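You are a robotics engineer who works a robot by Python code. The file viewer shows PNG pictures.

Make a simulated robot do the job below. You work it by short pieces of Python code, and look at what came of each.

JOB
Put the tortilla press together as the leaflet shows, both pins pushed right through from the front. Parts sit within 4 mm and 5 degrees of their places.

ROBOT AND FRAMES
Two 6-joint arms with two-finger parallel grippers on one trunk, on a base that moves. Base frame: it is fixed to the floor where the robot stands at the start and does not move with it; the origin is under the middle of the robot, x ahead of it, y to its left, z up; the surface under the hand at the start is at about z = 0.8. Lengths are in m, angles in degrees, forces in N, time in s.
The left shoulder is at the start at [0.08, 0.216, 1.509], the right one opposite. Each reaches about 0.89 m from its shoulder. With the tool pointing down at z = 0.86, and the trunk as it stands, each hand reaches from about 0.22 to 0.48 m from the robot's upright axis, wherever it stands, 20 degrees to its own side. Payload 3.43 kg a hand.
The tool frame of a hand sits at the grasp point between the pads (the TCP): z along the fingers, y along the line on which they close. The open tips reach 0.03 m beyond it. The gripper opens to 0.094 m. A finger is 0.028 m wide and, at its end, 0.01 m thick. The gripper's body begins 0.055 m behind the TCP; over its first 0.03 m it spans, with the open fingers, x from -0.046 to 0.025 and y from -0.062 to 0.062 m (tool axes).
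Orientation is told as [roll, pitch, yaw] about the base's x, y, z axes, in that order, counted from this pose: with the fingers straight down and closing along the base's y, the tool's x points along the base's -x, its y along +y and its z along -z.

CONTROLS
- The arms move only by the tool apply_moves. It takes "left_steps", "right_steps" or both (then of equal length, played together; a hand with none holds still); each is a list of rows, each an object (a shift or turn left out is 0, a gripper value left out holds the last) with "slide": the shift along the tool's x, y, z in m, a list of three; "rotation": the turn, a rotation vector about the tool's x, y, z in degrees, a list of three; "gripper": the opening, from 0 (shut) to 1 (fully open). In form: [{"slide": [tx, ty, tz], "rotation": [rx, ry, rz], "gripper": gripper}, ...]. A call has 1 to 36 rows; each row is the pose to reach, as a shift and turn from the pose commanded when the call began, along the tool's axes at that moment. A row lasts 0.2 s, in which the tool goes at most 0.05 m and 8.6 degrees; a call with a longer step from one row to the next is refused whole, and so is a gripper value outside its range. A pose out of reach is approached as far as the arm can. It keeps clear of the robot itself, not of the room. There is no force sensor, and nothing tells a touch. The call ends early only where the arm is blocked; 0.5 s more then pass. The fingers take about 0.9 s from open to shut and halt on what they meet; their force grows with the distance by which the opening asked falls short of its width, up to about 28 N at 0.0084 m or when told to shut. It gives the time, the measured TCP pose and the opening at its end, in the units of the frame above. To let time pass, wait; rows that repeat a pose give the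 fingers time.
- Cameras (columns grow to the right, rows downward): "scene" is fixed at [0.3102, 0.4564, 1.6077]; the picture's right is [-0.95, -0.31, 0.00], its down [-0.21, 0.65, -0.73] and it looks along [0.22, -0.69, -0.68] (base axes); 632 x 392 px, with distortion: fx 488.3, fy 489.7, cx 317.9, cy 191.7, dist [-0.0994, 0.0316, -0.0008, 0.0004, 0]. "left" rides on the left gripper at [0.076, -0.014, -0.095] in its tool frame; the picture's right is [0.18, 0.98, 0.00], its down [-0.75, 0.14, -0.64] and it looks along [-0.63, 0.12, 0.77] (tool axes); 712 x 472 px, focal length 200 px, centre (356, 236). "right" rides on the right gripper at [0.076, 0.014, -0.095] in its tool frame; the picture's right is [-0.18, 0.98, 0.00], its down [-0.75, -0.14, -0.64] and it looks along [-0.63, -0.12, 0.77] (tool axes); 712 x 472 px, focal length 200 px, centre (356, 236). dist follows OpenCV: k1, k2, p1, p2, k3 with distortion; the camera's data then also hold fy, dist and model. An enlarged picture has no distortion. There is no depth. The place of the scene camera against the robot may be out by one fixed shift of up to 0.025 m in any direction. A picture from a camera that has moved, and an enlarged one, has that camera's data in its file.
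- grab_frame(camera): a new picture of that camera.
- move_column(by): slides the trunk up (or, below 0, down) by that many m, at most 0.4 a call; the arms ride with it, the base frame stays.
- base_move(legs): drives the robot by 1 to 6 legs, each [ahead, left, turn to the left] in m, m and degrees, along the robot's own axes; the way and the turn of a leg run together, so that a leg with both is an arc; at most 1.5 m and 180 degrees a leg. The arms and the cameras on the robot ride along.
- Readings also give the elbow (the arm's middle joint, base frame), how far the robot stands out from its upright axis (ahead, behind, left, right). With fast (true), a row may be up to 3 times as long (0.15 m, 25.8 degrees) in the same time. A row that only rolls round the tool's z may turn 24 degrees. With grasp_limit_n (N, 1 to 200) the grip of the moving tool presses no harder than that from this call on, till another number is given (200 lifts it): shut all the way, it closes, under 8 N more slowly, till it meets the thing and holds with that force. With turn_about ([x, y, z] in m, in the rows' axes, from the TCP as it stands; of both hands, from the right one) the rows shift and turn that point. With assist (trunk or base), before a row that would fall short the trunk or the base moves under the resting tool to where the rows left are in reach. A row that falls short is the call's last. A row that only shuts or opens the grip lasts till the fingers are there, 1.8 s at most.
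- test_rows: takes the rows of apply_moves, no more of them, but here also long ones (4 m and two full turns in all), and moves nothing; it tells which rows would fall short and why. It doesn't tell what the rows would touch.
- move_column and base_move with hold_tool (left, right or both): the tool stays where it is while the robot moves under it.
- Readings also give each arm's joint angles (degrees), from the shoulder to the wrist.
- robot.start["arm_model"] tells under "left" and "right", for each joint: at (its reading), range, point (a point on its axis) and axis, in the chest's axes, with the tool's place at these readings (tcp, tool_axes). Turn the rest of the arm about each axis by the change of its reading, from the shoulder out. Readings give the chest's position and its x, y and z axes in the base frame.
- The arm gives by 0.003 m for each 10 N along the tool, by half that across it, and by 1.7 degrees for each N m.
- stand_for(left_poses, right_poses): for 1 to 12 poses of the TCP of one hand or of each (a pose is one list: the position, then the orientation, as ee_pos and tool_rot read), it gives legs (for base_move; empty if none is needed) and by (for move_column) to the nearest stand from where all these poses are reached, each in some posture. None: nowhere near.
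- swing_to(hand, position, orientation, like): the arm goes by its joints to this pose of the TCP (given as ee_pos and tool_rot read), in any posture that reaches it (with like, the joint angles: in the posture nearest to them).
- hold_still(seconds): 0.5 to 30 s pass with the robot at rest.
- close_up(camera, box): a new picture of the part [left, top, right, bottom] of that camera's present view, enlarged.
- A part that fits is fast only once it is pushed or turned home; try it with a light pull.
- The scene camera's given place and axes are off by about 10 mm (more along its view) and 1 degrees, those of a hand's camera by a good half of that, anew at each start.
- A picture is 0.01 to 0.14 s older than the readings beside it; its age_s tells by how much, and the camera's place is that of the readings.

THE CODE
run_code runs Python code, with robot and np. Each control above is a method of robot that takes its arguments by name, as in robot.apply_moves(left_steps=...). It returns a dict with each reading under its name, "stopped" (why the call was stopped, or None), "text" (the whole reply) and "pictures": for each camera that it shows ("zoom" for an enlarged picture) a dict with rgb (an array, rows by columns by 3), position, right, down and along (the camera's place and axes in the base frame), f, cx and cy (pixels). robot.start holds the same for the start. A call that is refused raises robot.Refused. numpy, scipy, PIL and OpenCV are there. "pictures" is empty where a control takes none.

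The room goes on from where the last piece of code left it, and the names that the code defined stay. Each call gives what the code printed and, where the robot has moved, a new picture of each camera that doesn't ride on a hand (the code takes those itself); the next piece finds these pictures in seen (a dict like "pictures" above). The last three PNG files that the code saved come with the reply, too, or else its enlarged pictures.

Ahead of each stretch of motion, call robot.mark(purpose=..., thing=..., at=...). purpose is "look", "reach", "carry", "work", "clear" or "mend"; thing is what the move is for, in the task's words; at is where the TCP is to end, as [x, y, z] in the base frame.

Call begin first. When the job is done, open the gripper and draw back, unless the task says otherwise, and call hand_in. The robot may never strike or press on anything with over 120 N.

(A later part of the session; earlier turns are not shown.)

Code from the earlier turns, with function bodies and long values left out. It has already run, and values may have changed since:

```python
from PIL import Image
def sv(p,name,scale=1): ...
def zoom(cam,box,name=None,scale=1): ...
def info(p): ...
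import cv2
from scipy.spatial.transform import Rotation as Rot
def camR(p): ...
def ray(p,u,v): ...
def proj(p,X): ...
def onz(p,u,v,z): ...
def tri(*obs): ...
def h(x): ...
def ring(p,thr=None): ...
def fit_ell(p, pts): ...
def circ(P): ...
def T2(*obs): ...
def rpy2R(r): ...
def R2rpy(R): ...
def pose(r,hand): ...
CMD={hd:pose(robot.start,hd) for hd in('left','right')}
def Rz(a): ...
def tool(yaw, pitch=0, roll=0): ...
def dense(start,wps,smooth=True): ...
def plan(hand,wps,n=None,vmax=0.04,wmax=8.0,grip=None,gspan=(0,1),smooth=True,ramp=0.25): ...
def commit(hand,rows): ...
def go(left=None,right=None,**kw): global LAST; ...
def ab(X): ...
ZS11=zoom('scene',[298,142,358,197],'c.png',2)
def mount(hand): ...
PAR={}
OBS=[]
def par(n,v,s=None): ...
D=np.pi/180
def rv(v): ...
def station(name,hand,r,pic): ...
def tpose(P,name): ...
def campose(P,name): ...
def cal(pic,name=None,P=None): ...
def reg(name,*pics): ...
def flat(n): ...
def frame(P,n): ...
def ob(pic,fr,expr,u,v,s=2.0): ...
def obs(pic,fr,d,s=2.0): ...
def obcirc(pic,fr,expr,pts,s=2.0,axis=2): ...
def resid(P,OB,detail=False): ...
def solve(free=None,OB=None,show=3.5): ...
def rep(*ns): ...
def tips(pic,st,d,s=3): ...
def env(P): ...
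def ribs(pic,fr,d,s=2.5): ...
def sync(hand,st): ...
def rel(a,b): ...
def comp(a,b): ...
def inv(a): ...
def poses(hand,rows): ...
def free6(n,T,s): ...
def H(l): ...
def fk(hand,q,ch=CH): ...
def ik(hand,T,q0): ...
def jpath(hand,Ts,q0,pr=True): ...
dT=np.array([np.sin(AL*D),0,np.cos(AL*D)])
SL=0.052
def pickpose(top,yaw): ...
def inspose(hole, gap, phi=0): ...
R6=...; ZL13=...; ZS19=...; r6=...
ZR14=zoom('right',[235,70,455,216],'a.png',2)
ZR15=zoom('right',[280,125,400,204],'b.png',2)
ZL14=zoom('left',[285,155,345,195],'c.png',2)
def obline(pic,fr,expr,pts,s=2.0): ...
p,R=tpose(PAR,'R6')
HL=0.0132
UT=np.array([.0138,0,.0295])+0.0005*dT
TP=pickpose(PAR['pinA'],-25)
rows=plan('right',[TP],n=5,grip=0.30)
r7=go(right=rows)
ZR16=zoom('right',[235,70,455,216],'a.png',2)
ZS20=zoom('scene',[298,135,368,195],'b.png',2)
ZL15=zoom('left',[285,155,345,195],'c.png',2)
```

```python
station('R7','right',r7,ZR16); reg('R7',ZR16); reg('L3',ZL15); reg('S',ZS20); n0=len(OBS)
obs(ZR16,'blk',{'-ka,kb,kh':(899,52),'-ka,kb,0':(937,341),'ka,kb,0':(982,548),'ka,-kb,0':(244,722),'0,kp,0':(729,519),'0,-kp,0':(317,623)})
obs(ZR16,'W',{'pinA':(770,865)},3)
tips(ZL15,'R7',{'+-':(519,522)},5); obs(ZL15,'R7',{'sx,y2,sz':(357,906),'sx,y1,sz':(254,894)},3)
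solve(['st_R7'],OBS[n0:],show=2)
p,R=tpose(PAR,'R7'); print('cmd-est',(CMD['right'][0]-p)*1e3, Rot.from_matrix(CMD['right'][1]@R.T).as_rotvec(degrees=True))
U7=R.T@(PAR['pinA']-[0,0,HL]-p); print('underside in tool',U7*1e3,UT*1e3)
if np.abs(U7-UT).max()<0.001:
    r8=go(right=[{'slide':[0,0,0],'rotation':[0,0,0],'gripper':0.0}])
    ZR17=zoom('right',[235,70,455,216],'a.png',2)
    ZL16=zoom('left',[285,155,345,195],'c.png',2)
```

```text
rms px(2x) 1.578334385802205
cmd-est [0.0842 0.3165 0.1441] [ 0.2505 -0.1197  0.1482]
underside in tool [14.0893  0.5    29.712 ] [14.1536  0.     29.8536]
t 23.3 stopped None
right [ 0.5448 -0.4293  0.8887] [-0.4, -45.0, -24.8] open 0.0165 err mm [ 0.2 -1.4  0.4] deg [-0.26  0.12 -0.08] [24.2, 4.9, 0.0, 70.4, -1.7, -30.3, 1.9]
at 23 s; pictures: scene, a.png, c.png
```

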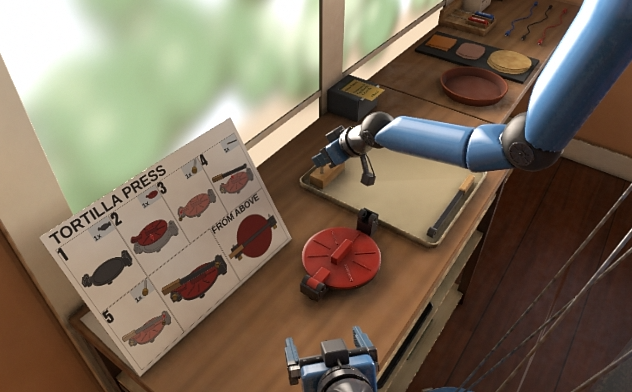

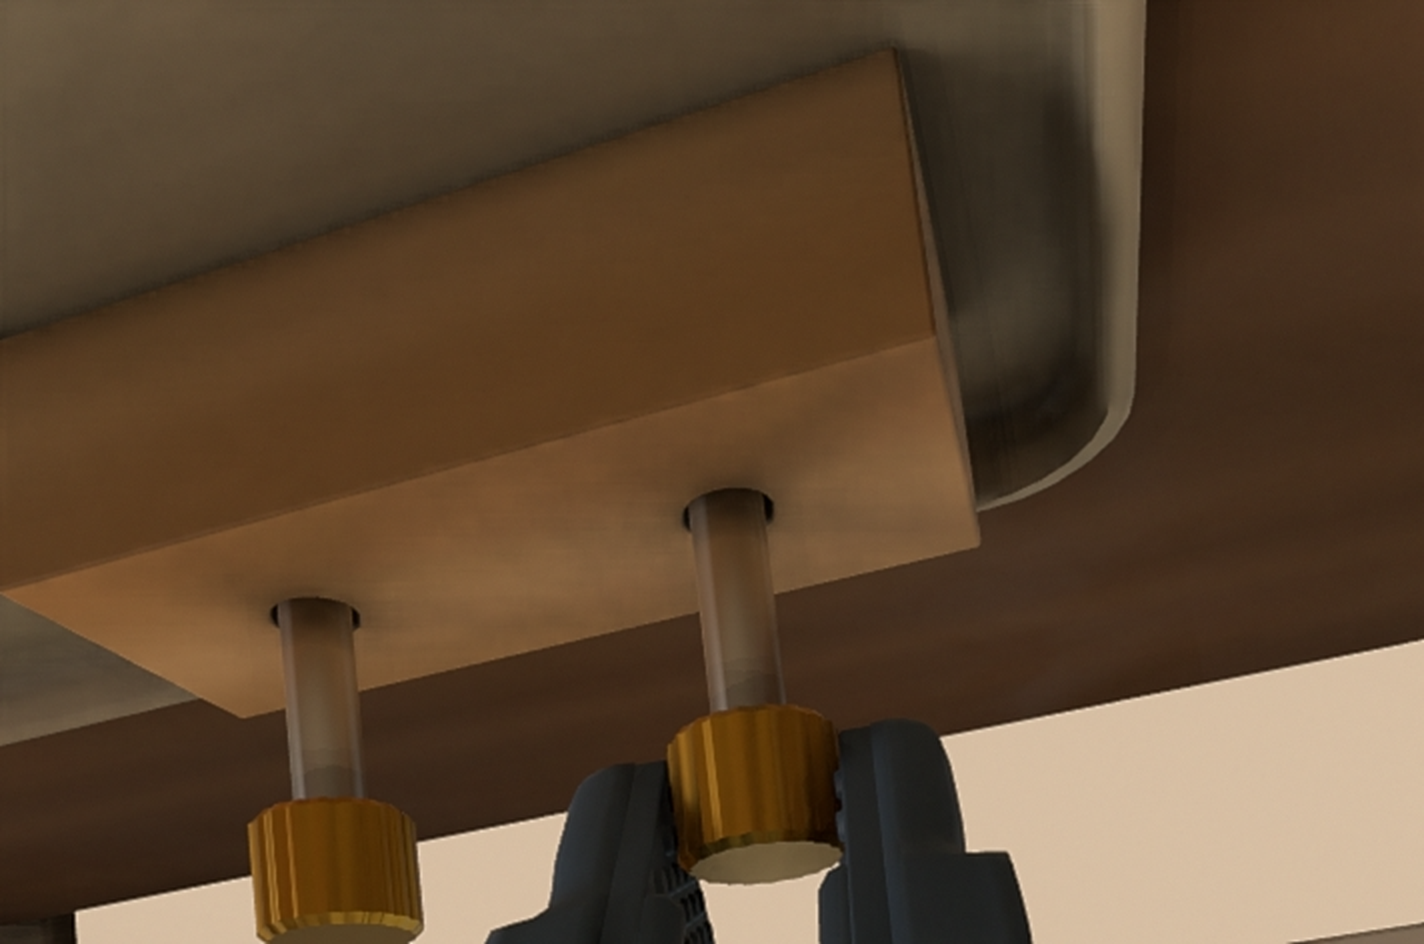

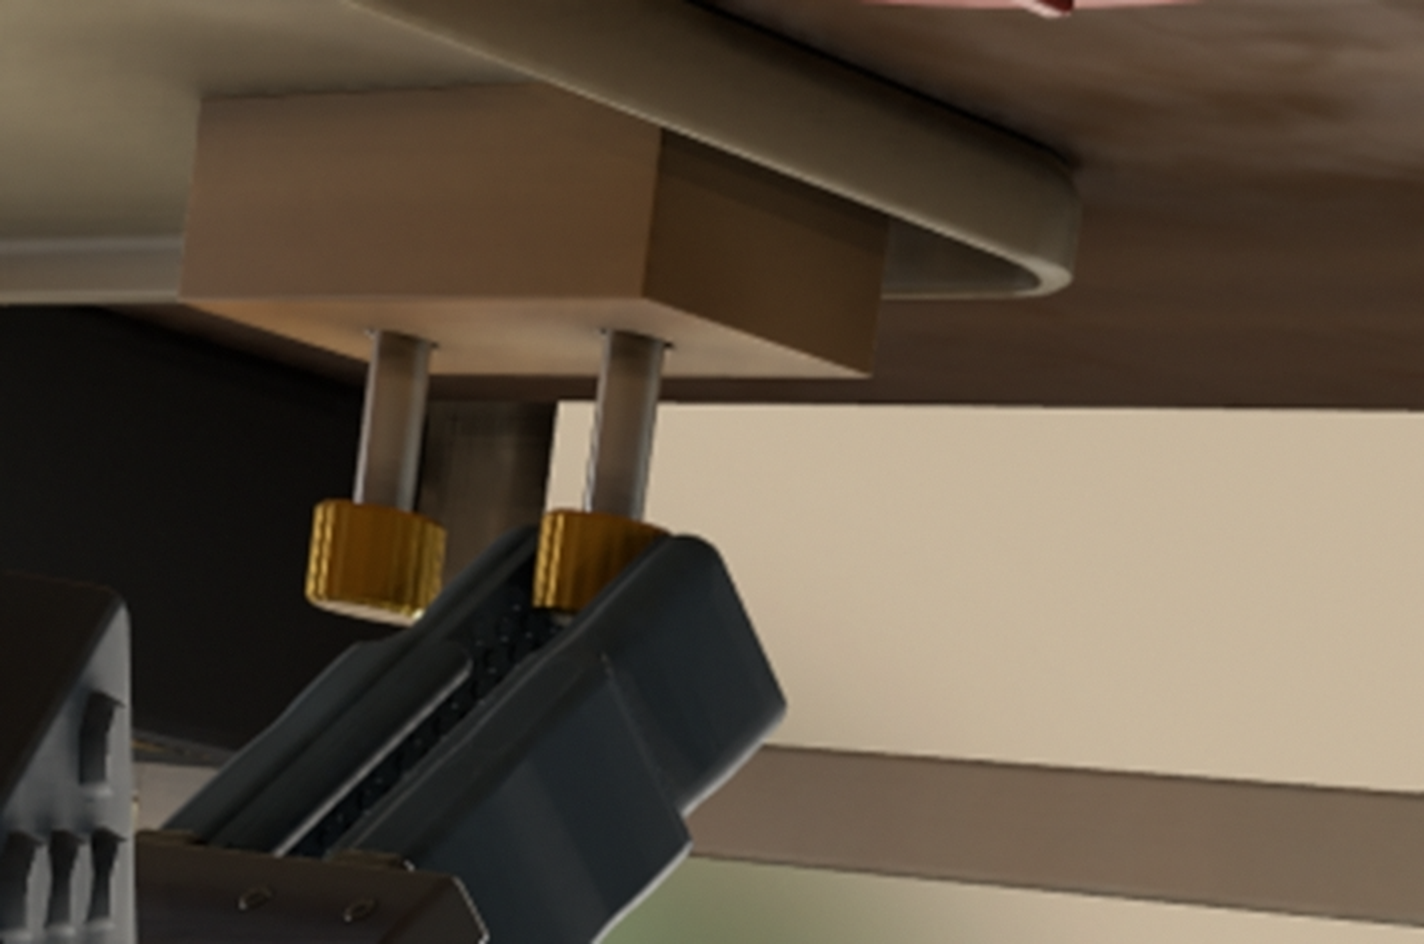

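```python
def unwrap(rows):
    prev=np.zeros(3)
    for r in rows:
        v=np.array(r['rotation']); n=np.linalg.norm(v)
        if n>90:
            alt=v*(1-360/n)
            if np.linalg.norm(alt-prev)<np.linalg.norm(v-prev): v=alt
        r['rotation']=v.round(3).tolist(); prev=v
    return rows
sync('right','R7'); p,R=CMD['right']; UT=U7*[1,0,1]
bp_,bR=frame(PAR,'base'); A=bR[:,0]; B=bR[:,1]; yb=PAR['base'][3]/D
H1=bp_+bR@np.array([-PAR['w'][0],PAR['hb'][0],PAR['hz'][0]]); H2=bp_+bR@np.array([-PAR['w2'][0],PAR['pb'][0],PAR['pz'][0]])
def bc(X): return (np.asarray(X)-bp_)@bR
U0=p+R@UT; U1=H1-A*0.061
def atU(U,R): return U-R@UT,R
def mix(f,z): X=U0*(1-f)+U1*f; X[2]=z; return X
wps=[(p+[0,0,0.036],R),atU(mix(.12,.925),tool(-25,45,-18)),atU(mix(.55,.925),tool(-22,45,-95)),atU(mix(.95,.875),tool(yb,45,-170)),atU(U1,tool(yb,45,-180))]
rows=unwrap(plan('right',wps,vmax=0.03,wmax=8.3,ramp=0.17)); print(len(rows),rows[-1])
Ts=poses('right',rows); qs=jpath('right',Ts,r8['right_joint angles'],False)
for T_,q in zip(Ts,qs): print('tip',bc(T_[0]+T_[1]@(UT+SL*dT)).round(3),'cam',bc(T_[0]+T_[1]@[.085,.014,-.095]).round(3),q.round(0))
print(robot.test_rows(right_steps=rows)['text'])
```

```text
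29 {'slide': [0.25448, 0.25623, -0.19797], 'rotation': [0.029, -7.894, -184.339]}
tip [ 0.186 -0.193 -0.016] cam [ 0.05  -0.163  0.074] [ 24.   5.   0.  71.  -2. -31.   2.]
tip [ 0.186 -0.193 -0.007] cam [ 0.05  -0.163  0.083] [ 24.   4.   0.  74.  -1. -33.   2.]
tip [ 0.186 -0.193  0.008] cam [ 0.05  -0.163  0.098] [ 24.   3.   0.  77.  -1. -36.   2.]
tip [ 0.183 -0.193  0.027] cam [ 0.047 -0.165  0.116] [ 24.   2.   0.  82.  -2. -39.  -2.]
tip [ 0.169 -0.183  0.042] cam [ 0.032 -0.159  0.131] [ 21.  -1.   0.  88.  -4. -43.  -5.]
tip [ 0.153 -0.169  0.05 ] cam [ 0.014 -0.15   0.138] [ 18.  -4.   0.  93.  -7. -44.  -9.]
tip [ 0.141 -0.159  0.052] cam [ 0.001 -0.147  0.14 ] [ 15.  -6.   0.  95.  -9. -45. -13.]
tip [ 0.129 -0.15   0.054] cam [-0.011 -0.144  0.142] [ 12.  -8.   0.  96. -12. -45. -17.]
tip [ 0.119 -0.141  0.056] cam [-0.021 -0.14   0.145] [  9. -10.   0.  98. -15. -45. -21.]
tip [ 0.109 -0.132  0.059] cam [-0.03  -0.136  0.15 ] [  6. -11.   0.  99. -17. -45. -26.]
tip [ 0.1   -0.122  0.062] cam [-0.037 -0.132  0.154] [  3. -13.   0. 100. -20. -46. -29.]
tip [ 0.092 -0.112  0.065] cam [-0.043 -0.127  0.16 ] [ -0. -14.   0. 101. -23. -47. -33.]
tip [ 0.084 -0.101  0.069] cam [-0.049 -0.12   0.166] [ -4. -15.   0. 102. -26. -48. -37.]
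tip [ 0.076 -0.09   0.072] cam [-0.053 -0.113  0.173] [ -8. -16.   0. 102. -28. -49. -41.]
tip [ 0.069 -0.077  0.075] cam [-0.057 -0.104  0.179] [-11. -17.   0. 103. -31. -50. -45.]
tip [ 0.061 -0.065  0.078] cam [-0.061 -0.093  0.186] [-15. -17.   0. 103. -33. -52. -48.]
tip [ 0.054 -0.051  0.081] cam [-0.065 -0.081  0.192] [-19. -18.   0. 103. -35. -53. -52.]
tip [ 0.046 -0.037  0.083] cam [-0.069 -0.068  0.197] [-23. -18.   0. 103. -38. -55. -56.]
tip [ 0.039 -0.022  0.083] cam [-0.073 -0.054  0.201] [-27. -18.   0. 102. -39. -57. -60.]
tip [ 0.03  -0.006  0.082] cam [-0.078 -0.038  0.204] [-31. -18.   0. 101. -41. -58. -64.]
tip [0.022 0.01  0.08 ] cam [-0.083 -0.021  0.205] [-35. -18.   0. 100. -43. -60. -68.]
tip [0.013 0.026 0.076] cam [-0.088 -0.002  0.204] [-39. -18.   0.  98. -44. -61. -72.]
tip [0.003 0.043 0.07 ] cam [-0.094  0.017  0.201] [-43. -17.   0.  96. -45. -63. -76.]
tip [-0.007  0.061  0.061] cam [-0.101  0.038  0.195] [-47. -16.   0.  93. -46. -64. -80.]
tip [-0.016  0.077  0.051] cam [-0.108  0.057  0.187] [-50. -15.   0.  90. -47. -64. -84.]
tip [-0.023  0.089  0.036] cam [-0.114  0.071  0.174] [-52. -13.   0.  86. -48. -64. -86.]
tip [-0.027  0.095  0.023] cam [-0.117  0.079  0.16 ] [-53. -12.   0.  82. -49. -63. -86.]
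tip [-0.029  0.099  0.014] cam [-0.12   0.084  0.152] [-54. -11.   0.  80. -49. -63. -86.]
tip [-0.03   0.1    0.012] cam [-0.12   0.086  0.15 ] [-54. -11.   0.  79. -49. -63. -86.]
every row is in reach
at 23 s; pictures: scene
```

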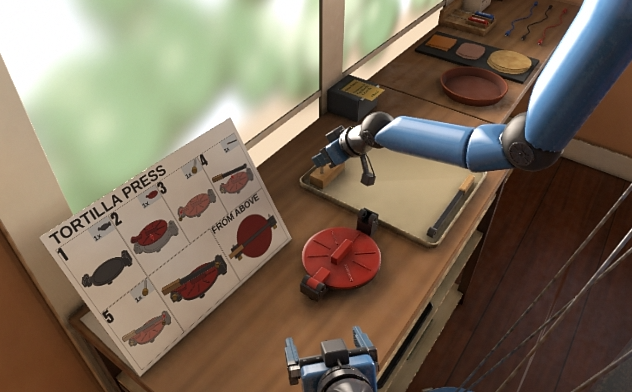

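```python
wps[0]=(p+[0,0,0.042],R)
rows=unwrap(plan('right',wps,vmax=0.028,wmax=8.3,ramp=0.17)); print(len(rows))
robot.mark(purpose='carry',thing='first pin',at=wps[-1][0].round(4).tolist())
r9=go(right=rows)
R9=robot.grab_frame(camera='right')['pictures']['right']; sv(R9,'a.png',2)
ZS21=zoom('scene',[297,265,362,315],'b.png',2)
ZL17=zoom('left',[260,100,370,173],'c.png',2)
```

```text
30
t 29.6 stopped None
right [ 0.3625 -0.0617  0.8485] [-0.4, 45.2, 161.3] open 0.0002 err mm [-1.2 -1.2  1.5] deg [ 0.2  -0.28  0.08] [-54.2, -11.1, 0.0, 79.1, -49.8, -62.3, -85.2]
at 30 s; pictures: scene, a.png, b.png, c.png
```

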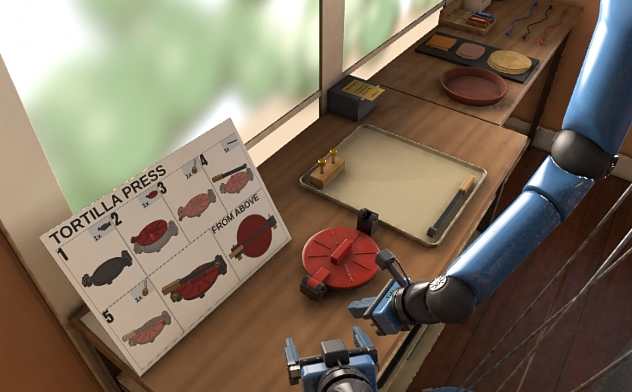

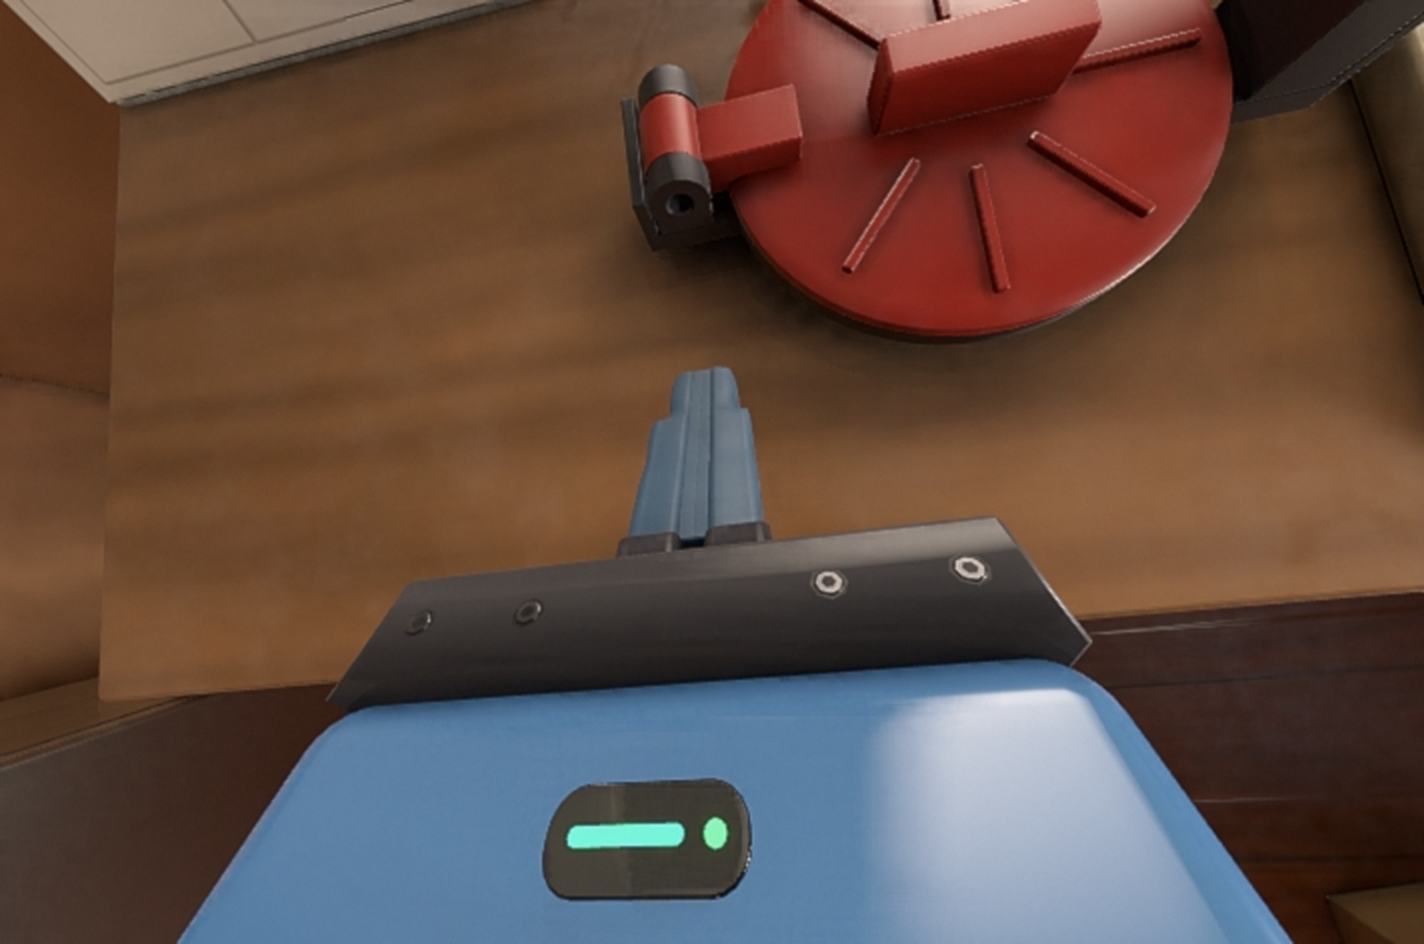

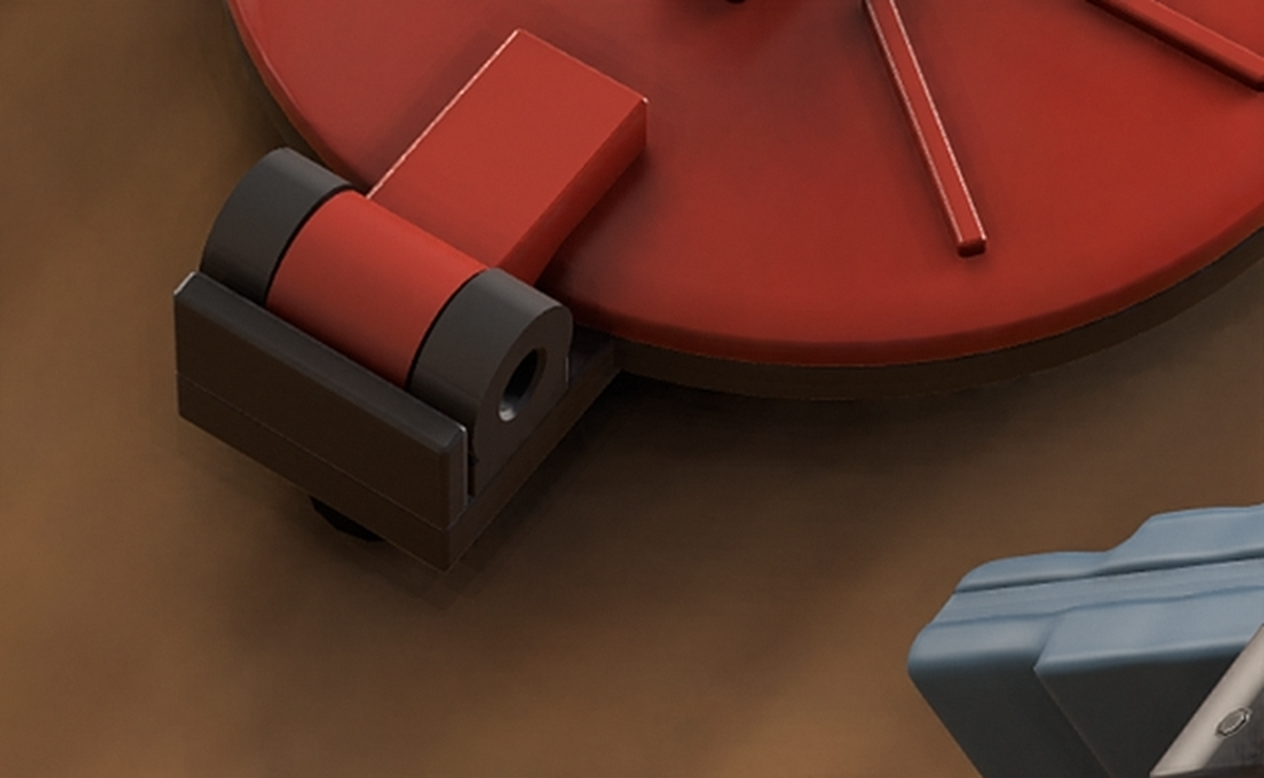

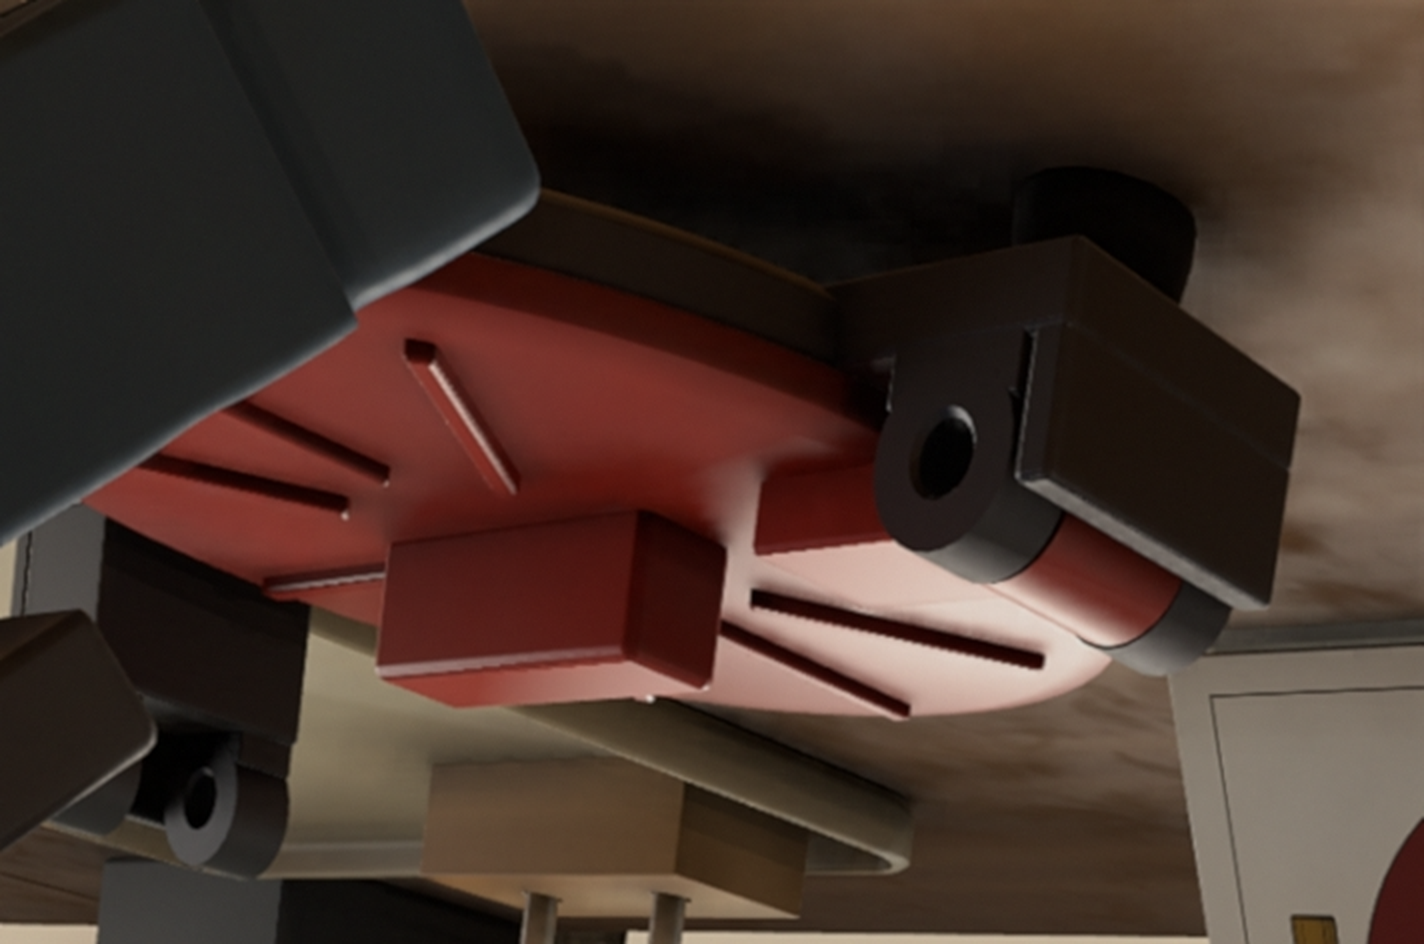

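```python
ZS22=zoom('scene',[298,142,358,197],'a.png',2)
ZL18=zoom('left',[285,155,345,195],'b.png',2)
ZR18=zoom('right',[290,150,410,280],'c.png',2)
print(r9['text']); print(r8['text'])
```

```text
time_s: 29.6
left_ee_pos: [0.388, 0.0989, 0.9556]
left_tool_rot: [0.0, -57.7, -61.8]
left_opening: 0.094
left_joint angles: [9.1, -18.1, 0.0, 98.8, 59.0, -69.0, -87.8]
left_elbow: [0.0036, 0.2026, 1.1509]
right_ee_pos: [0.3625, -0.0617, 0.8485]
right_tool_rot: [-0.4, 45.2, 161.3]
right_opening: 0.0002
right_joint angles: [-54.2, -11.1, 0.0, 79.1, -49.8, -62.3, -85.2]
right_elbow: [0.059, -0.2411, 1.1443]
right joints allow a turn about the tool's z of: [250.0, -80.0]
trunk travel left (down, up): [-0.84, 0.0]
robot x, y, heading: [0.003, 0.0032, 0.1]
stands out: [0.455, 0.332, 0.316, 0.322]
chest position: [0.0002, 0.0003, 1.5085]
chest axes: [[1.0, 0.0, -0.0001], [0.0, 1.0, 0.0], [0.0001, 0.0, 1.0]]
time_s: 23.3
left_ee_pos: [0.3881, 0.0989, 0.9556]
left_tool_rot: [0.0, -57.7, -61.8]
left_opening: 0.094
left_joint angles: [9.1, -18.1, 0.0, 98.8, 59.0, -69.0, -87.8]
left_elbow: [0.0036, 0.2026, 1.1509]
right_ee_pos: [0.5448, -0.4293, 0.8887]
right_tool_rot: [-0.4, -45.0, -24.8]
right_opening: 0.0165
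right_joint angles: [24.2, 4.9, 0.0, 70.4, -1.7, -30.3, 1.9]
right_elbow: [0.1439, -0.2442, 1.1528]
right joints allow a turn about the tool's z of: [170.0, -170.0]
trunk travel left (down, up): [-0.84, 0.0]
robot x, y, heading: [0.003, 0.0032, 0.1]
stands out: [0.58, 0.332, 0.316, 0.462]
chest position: [0.0004, 0.0001, 1.5085]
chest axes: [[1.0, 0.0, -0.0002], [0.0, 1.0, 0.0001], [0.0002, -0.0001, 1.0]]
at 30 s; pictures: a.png, b.png, c.png
```

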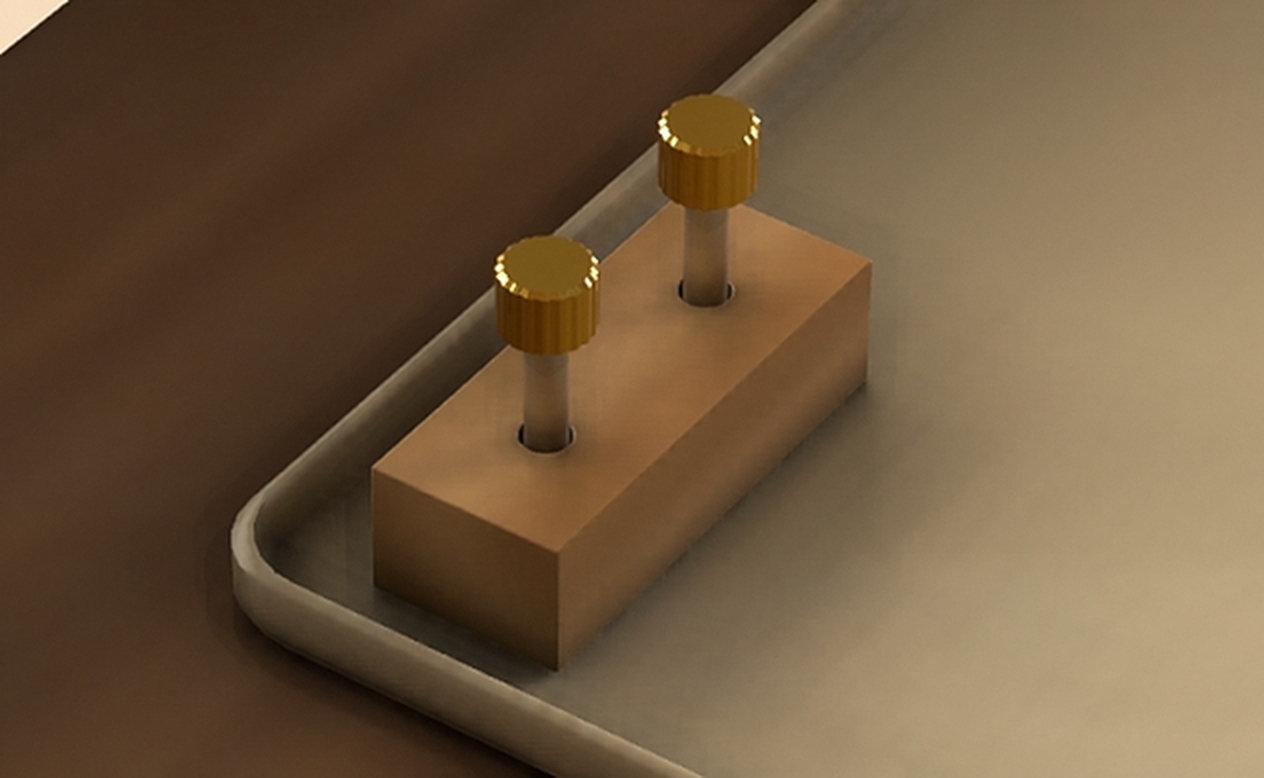

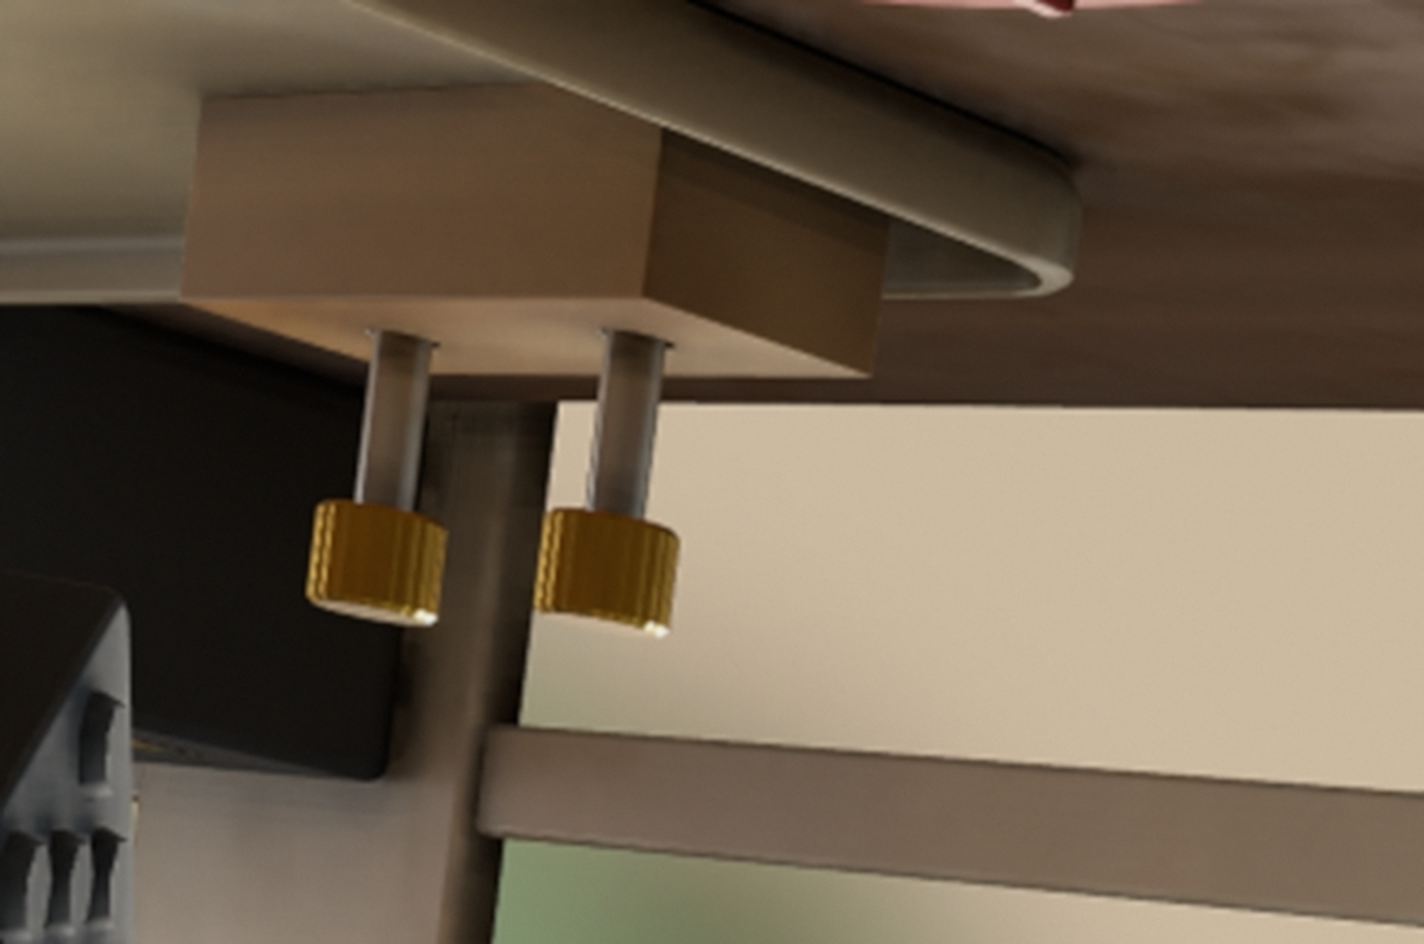

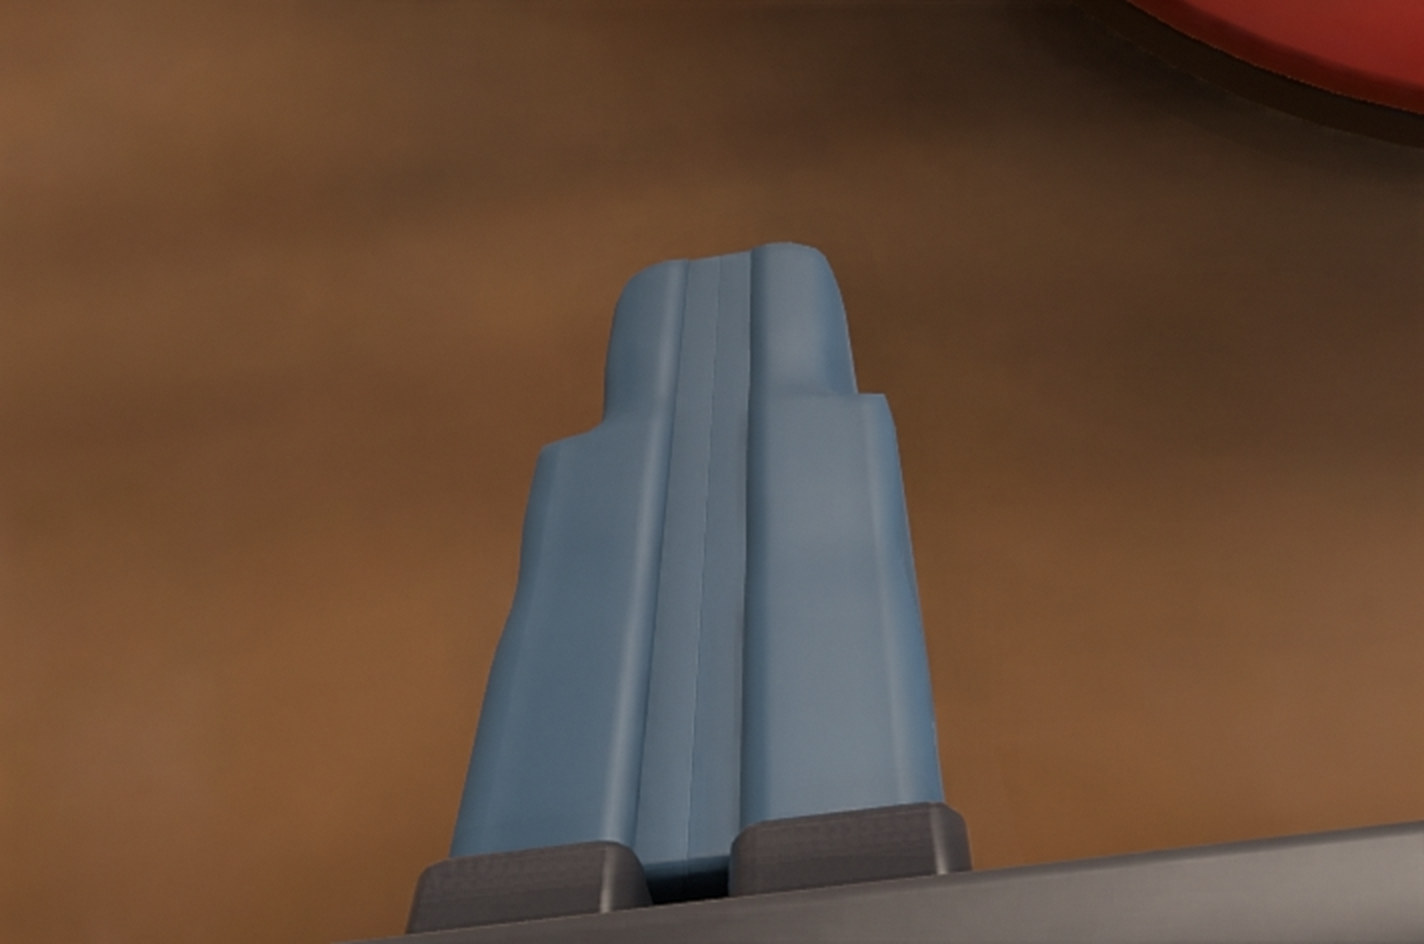

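```python
def shift(p,q,box):
    x0,y0,x1,y1=[int(v/2) for v in box]; a=cv2.cvtColor(p['rgb'],cv2.COLOR_RGB2GRAY).astype(np.float32); b=cv2.cvtColor(q['rgb'],cv2.COLOR_RGB2GRAY).astype(np.float32)
    W=np.array([[1,0,x0],[0,1,y0]],np.float32)
    cc,W=cv2.findTransformECC(a[y0:y1,x0:x1],b,W,cv2.MOTION_TRANSLATION,(3,100,1e-6),None,1); return np.round((W[:,2]-[x0,y0])*2,2),round(cc,3)
print('scene A head',shift(ZS11,ZS22,(485,225,610,365)),'B',shift(ZS11,ZS22,(650,85,770,215)),'block',shift(ZS11,ZS22,(360,450,620,690)))
print('left A head',shift(ZL14,ZL18,(530,480,700,640)),'B',shift(ZL14,ZL18,(295,480,460,625)))
print('grip: left A shaft',shift(ZL14,ZL16,(545,380,680,525)))
print('grip: right block',shift(ZR16,ZR17,(850,300,1000,570)),'pinB',shift(ZR16,ZR17,(240,740,430,930)),'pinA',shift(ZR16,ZR17,(690,660,830,880)))
a=np.hstack([ZS11['rgb'][100:240,230:320],ZS22['rgb'][100:240,230:320]]); Image.fromarray(a).resize((1080,840),Image.LANCZOS).save('a.png')
a=np.hstack([ZR16['rgb'][330:472,280:490],ZR17['rgb'][330:472,280:490]]); Image.fromarray(np.clip(a.astype(float)*1.6,0,255).astype('uint8')).resize((1680,568),Image.LANCZOS).save('b.png')
```

```text
scene A head (array([ 1.19, -0.7 ]), 0.903) B (array([-0.05,  0.  ]), 0.995) block (array([-0.17, -0.04]), 0.996)
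left A head (array([-0.73, -0.37]), 0.986) B (array([0.62, 0.03]), 0.991)
grip: left A shaft (array([-0.64,  0.55]), 0.994)
grip: right block (array([-0.63, -4.14]), 0.994) pinB (array([-1.28, -2.24]), 0.984) pinA (array([-3.82, -2.59]), 0.895)
at 30 s; pictures: a.png, b.png
```

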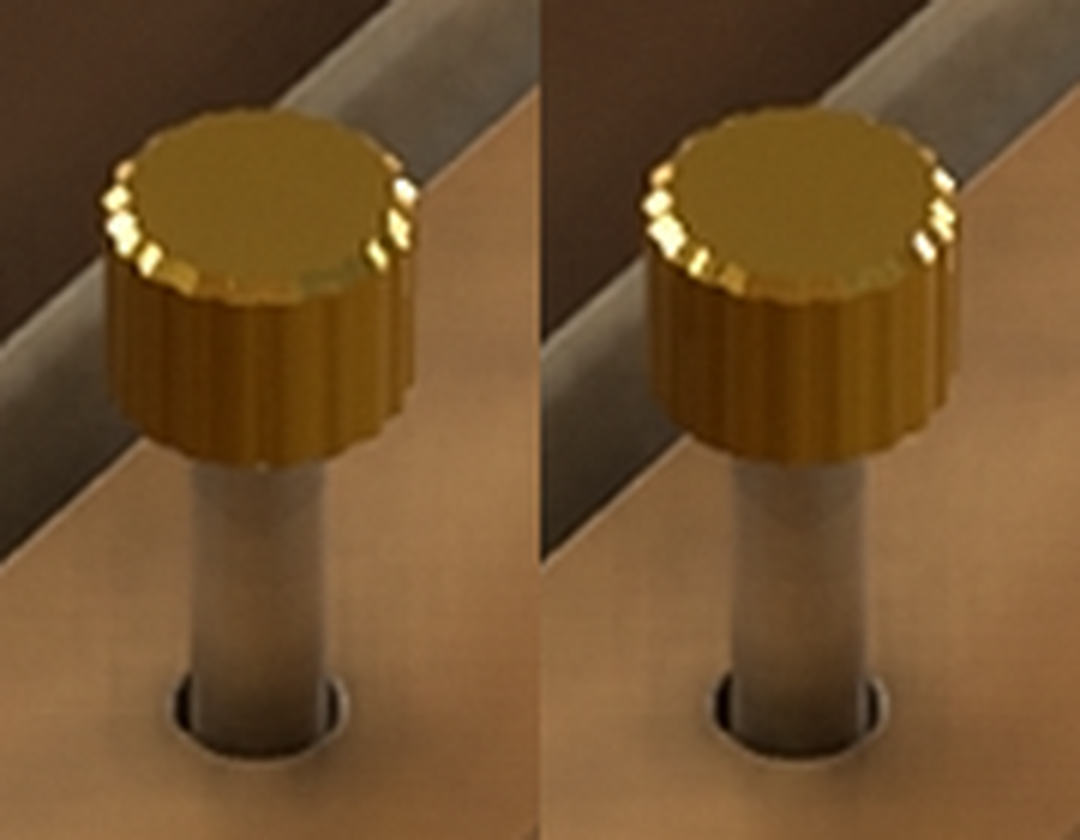

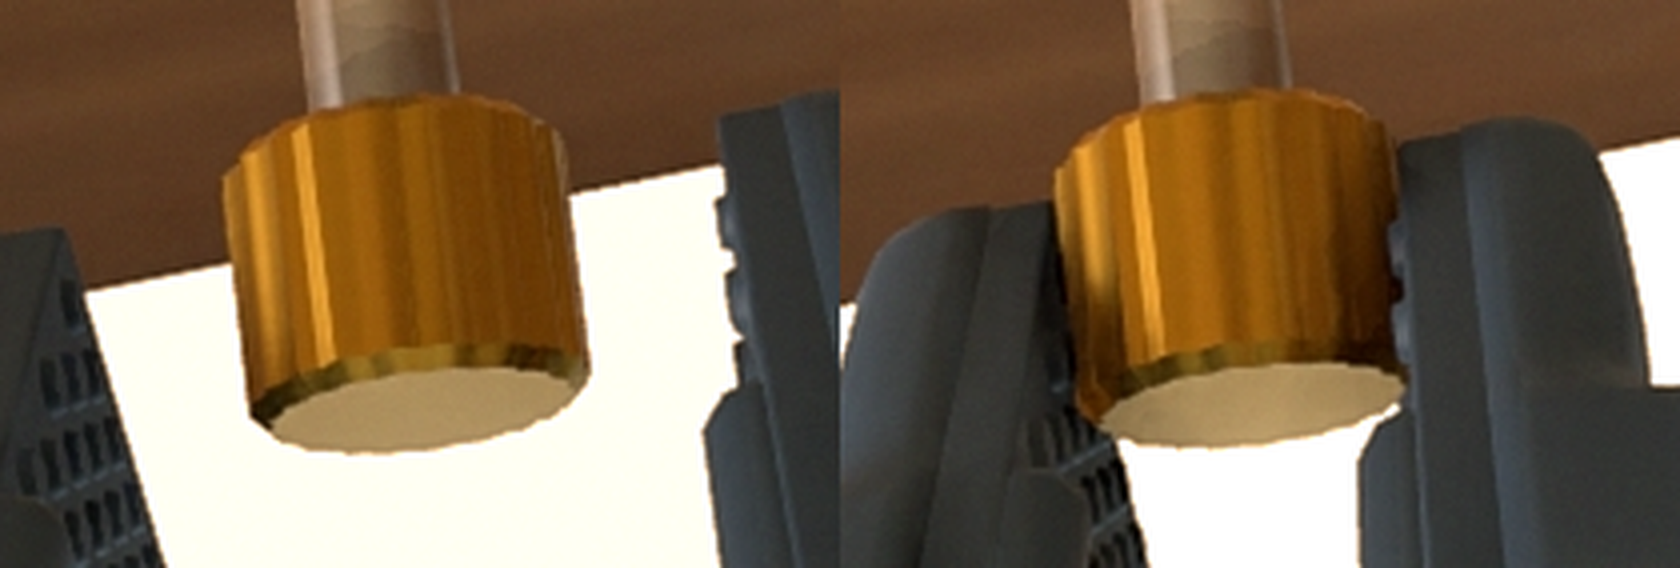

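```python
station('R9','right',r9,R9); reg('R9',R9,ZR18); reg('L3',ZL17,ZL18); reg('S',ZS21,ZS22)
UTold=UT.copy()
UT=np.array([.0138,0,.0295])-0.011*dT
TP=pickpose(PAR['pinA'],-25); print(TP[0],UT-0.0066*dT)
def atC(U,R): return U-R@UTold,R
pre=(TP[0]-0.030*TP[1][:,2]+[0,0,0.008],TP[1])
wps=[atC(mix(.95,.875),tool(yb,45,-170)),atC(mix(.55,.925),tool(-22,45,-95)),atC(mix(.13,.905),tool(-25,45,-15)),pre]
rows=unwrap(plan('right',wps,vmax=0.035,wmax=8.3,ramp=0.17,grip=0.37,gspan=(0.25,0.7))); print(len(rows))
for T_ in poses('right',rows)[-8:]: print('corner',(T_[0]+T_[1]@UTold-PAR['pinA']).round(3))
robot.mark(purpose='mend',thing='first pin',at=TP[0].round(4).tolist())
r10=go(right=rows)
ZR19=zoom('right',[235,70,455,216],'a.png',2)
ZL19=zoom('left',[285,155,345,195],'c.png',2)
```

```text
[ 0.5446 -0.4279  0.8768] [0.0014 0.     0.0171]
27
corner [-0.033  0.095  0.042]
corner [-0.027  0.079  0.039]
corner [-0.023  0.062  0.037]
corner [-0.021  0.045  0.034]
corner [-0.02   0.03   0.025]
corner [-0.02   0.018  0.013]
corner [-0.019  0.011  0.007]
corner [-0.019  0.009  0.005]
t 35.5 stopped None
right [ 0.5239 -0.4187  0.9069] [0.4, -45.0, -25.1] open 0.0352 err mm [-1.5  0.2  0.9] deg [ 0.26 -0.12  0.18] [24.6, 0.2, 0.0, 79.4, -0.1, -34.5, 0.5]
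at 35 s; pictures: scene, a.png, c.png
```

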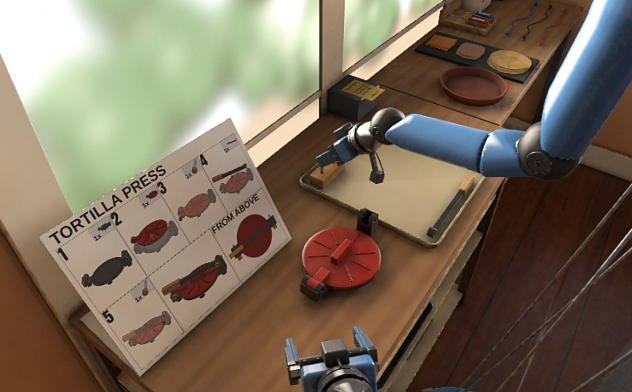

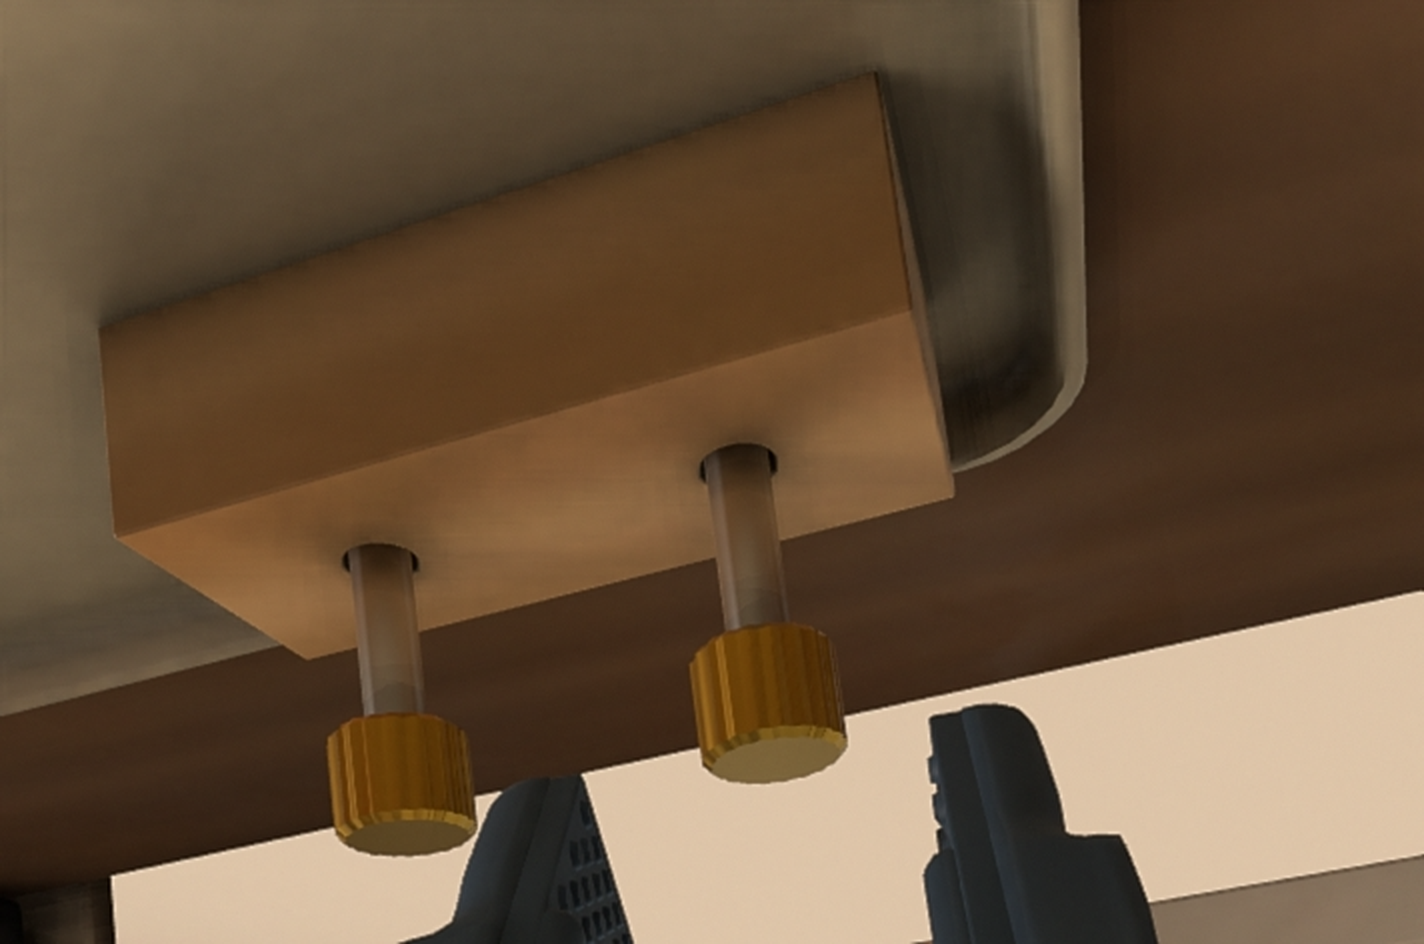

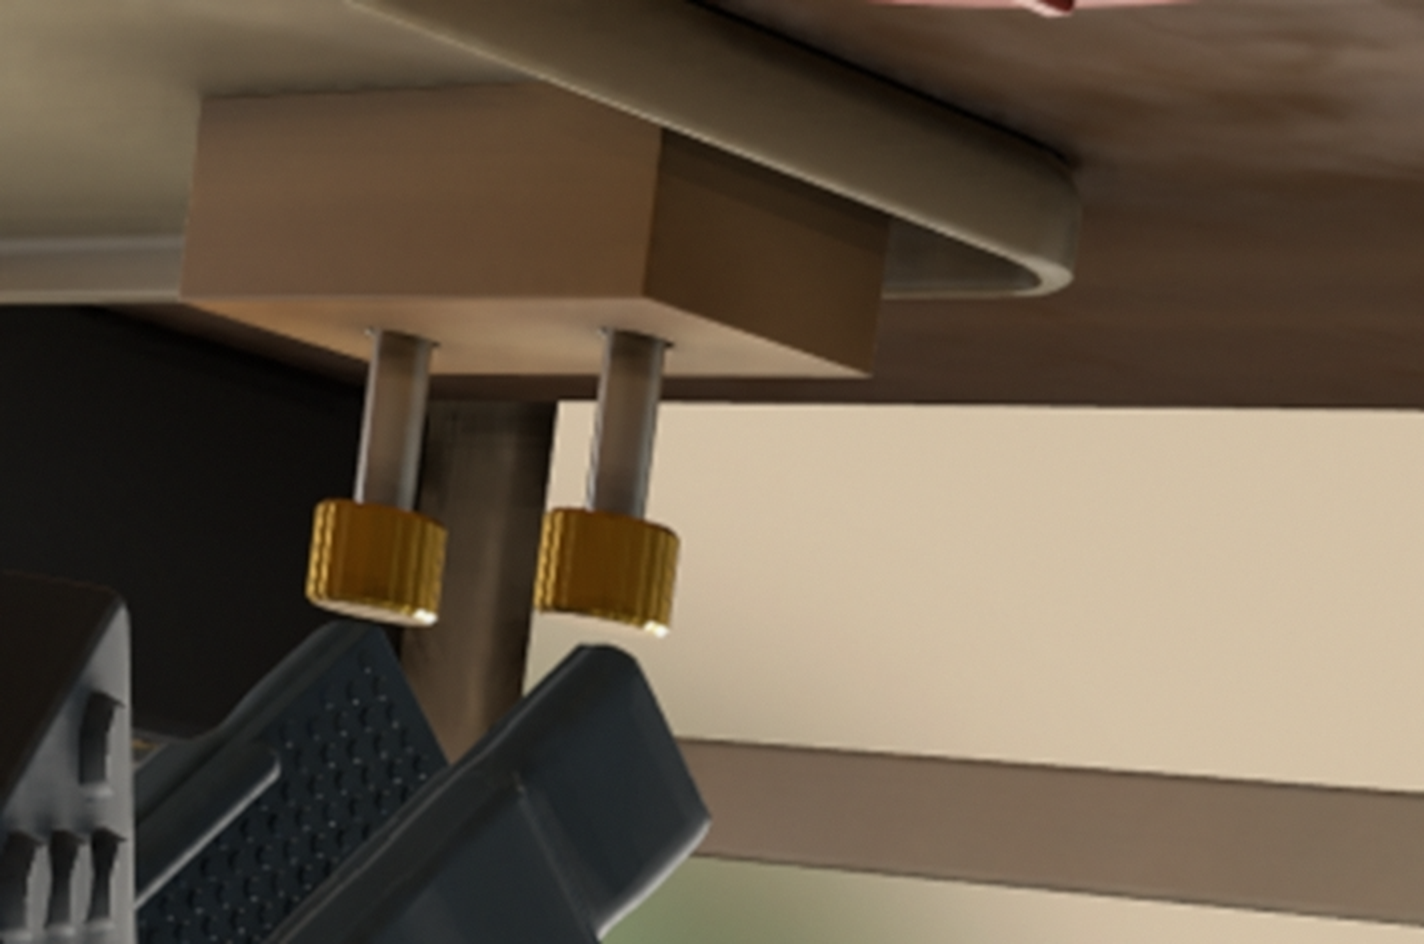

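```python
station('R10','right',r10,ZR19); reg('R10',ZR19); reg('L3',ZL19); n0=len(OBS)
obs(ZR19,'blk',{'-ka,-kb,kh':(99,328),'-ka,kb,kh':(877,70),'-ka,-kb,0':(114,537),'-ka,kb,0':(911,309),'ka,kb,0':(955,497),'ka,-kb,0':(306,660),'0,kp,0':(738,467),'0,-kp,0':(380,563)})
obs(ZR19,'W',{'pinB':(404,838)},3); tips(ZL19,'R10',{'+-':(380,624)},5)
solve(['st_R10'],OBS[n0:],show=2)
p,R=tpose(PAR,'R10'); print('cmd-est',(CMD['right'][0]-p)*1e3, Rot.from_matrix(CMD['right'][1]@R.T).as_rotvec(degrees=True))
sync('right','R10')
rows=plan('right',[TP],n=6,grip=0.32)
rows+= [dict(rows[-1]),dict(rows[-1],gripper=0.0),dict(rows[-1],gripper=0.0)]
r11=go(right=rows)
ZR20=zoom('right',[235,90,455,236],'a.png',2)
ZL20=zoom('left',[285,155,345,195],'c.png',2)
```

```text
rms px(2x) 1.1661207056336136
cmd-est [ 0.5802  0.2084 -0.7836] [-0.2422  0.0662 -0.1318]
t 37.9 stopped None
right [ 0.544  -0.4271  0.8772] [-0.2, -45.3, -24.8] open 0.017 err mm [-0.6  0.8  0.4] deg [-0.25 -0.21  0.06] [24.2, 5.7, 0.0, 67.0, -1.2, -27.4, 1.4]
at 38 s; pictures: scene, a.png, c.png
```

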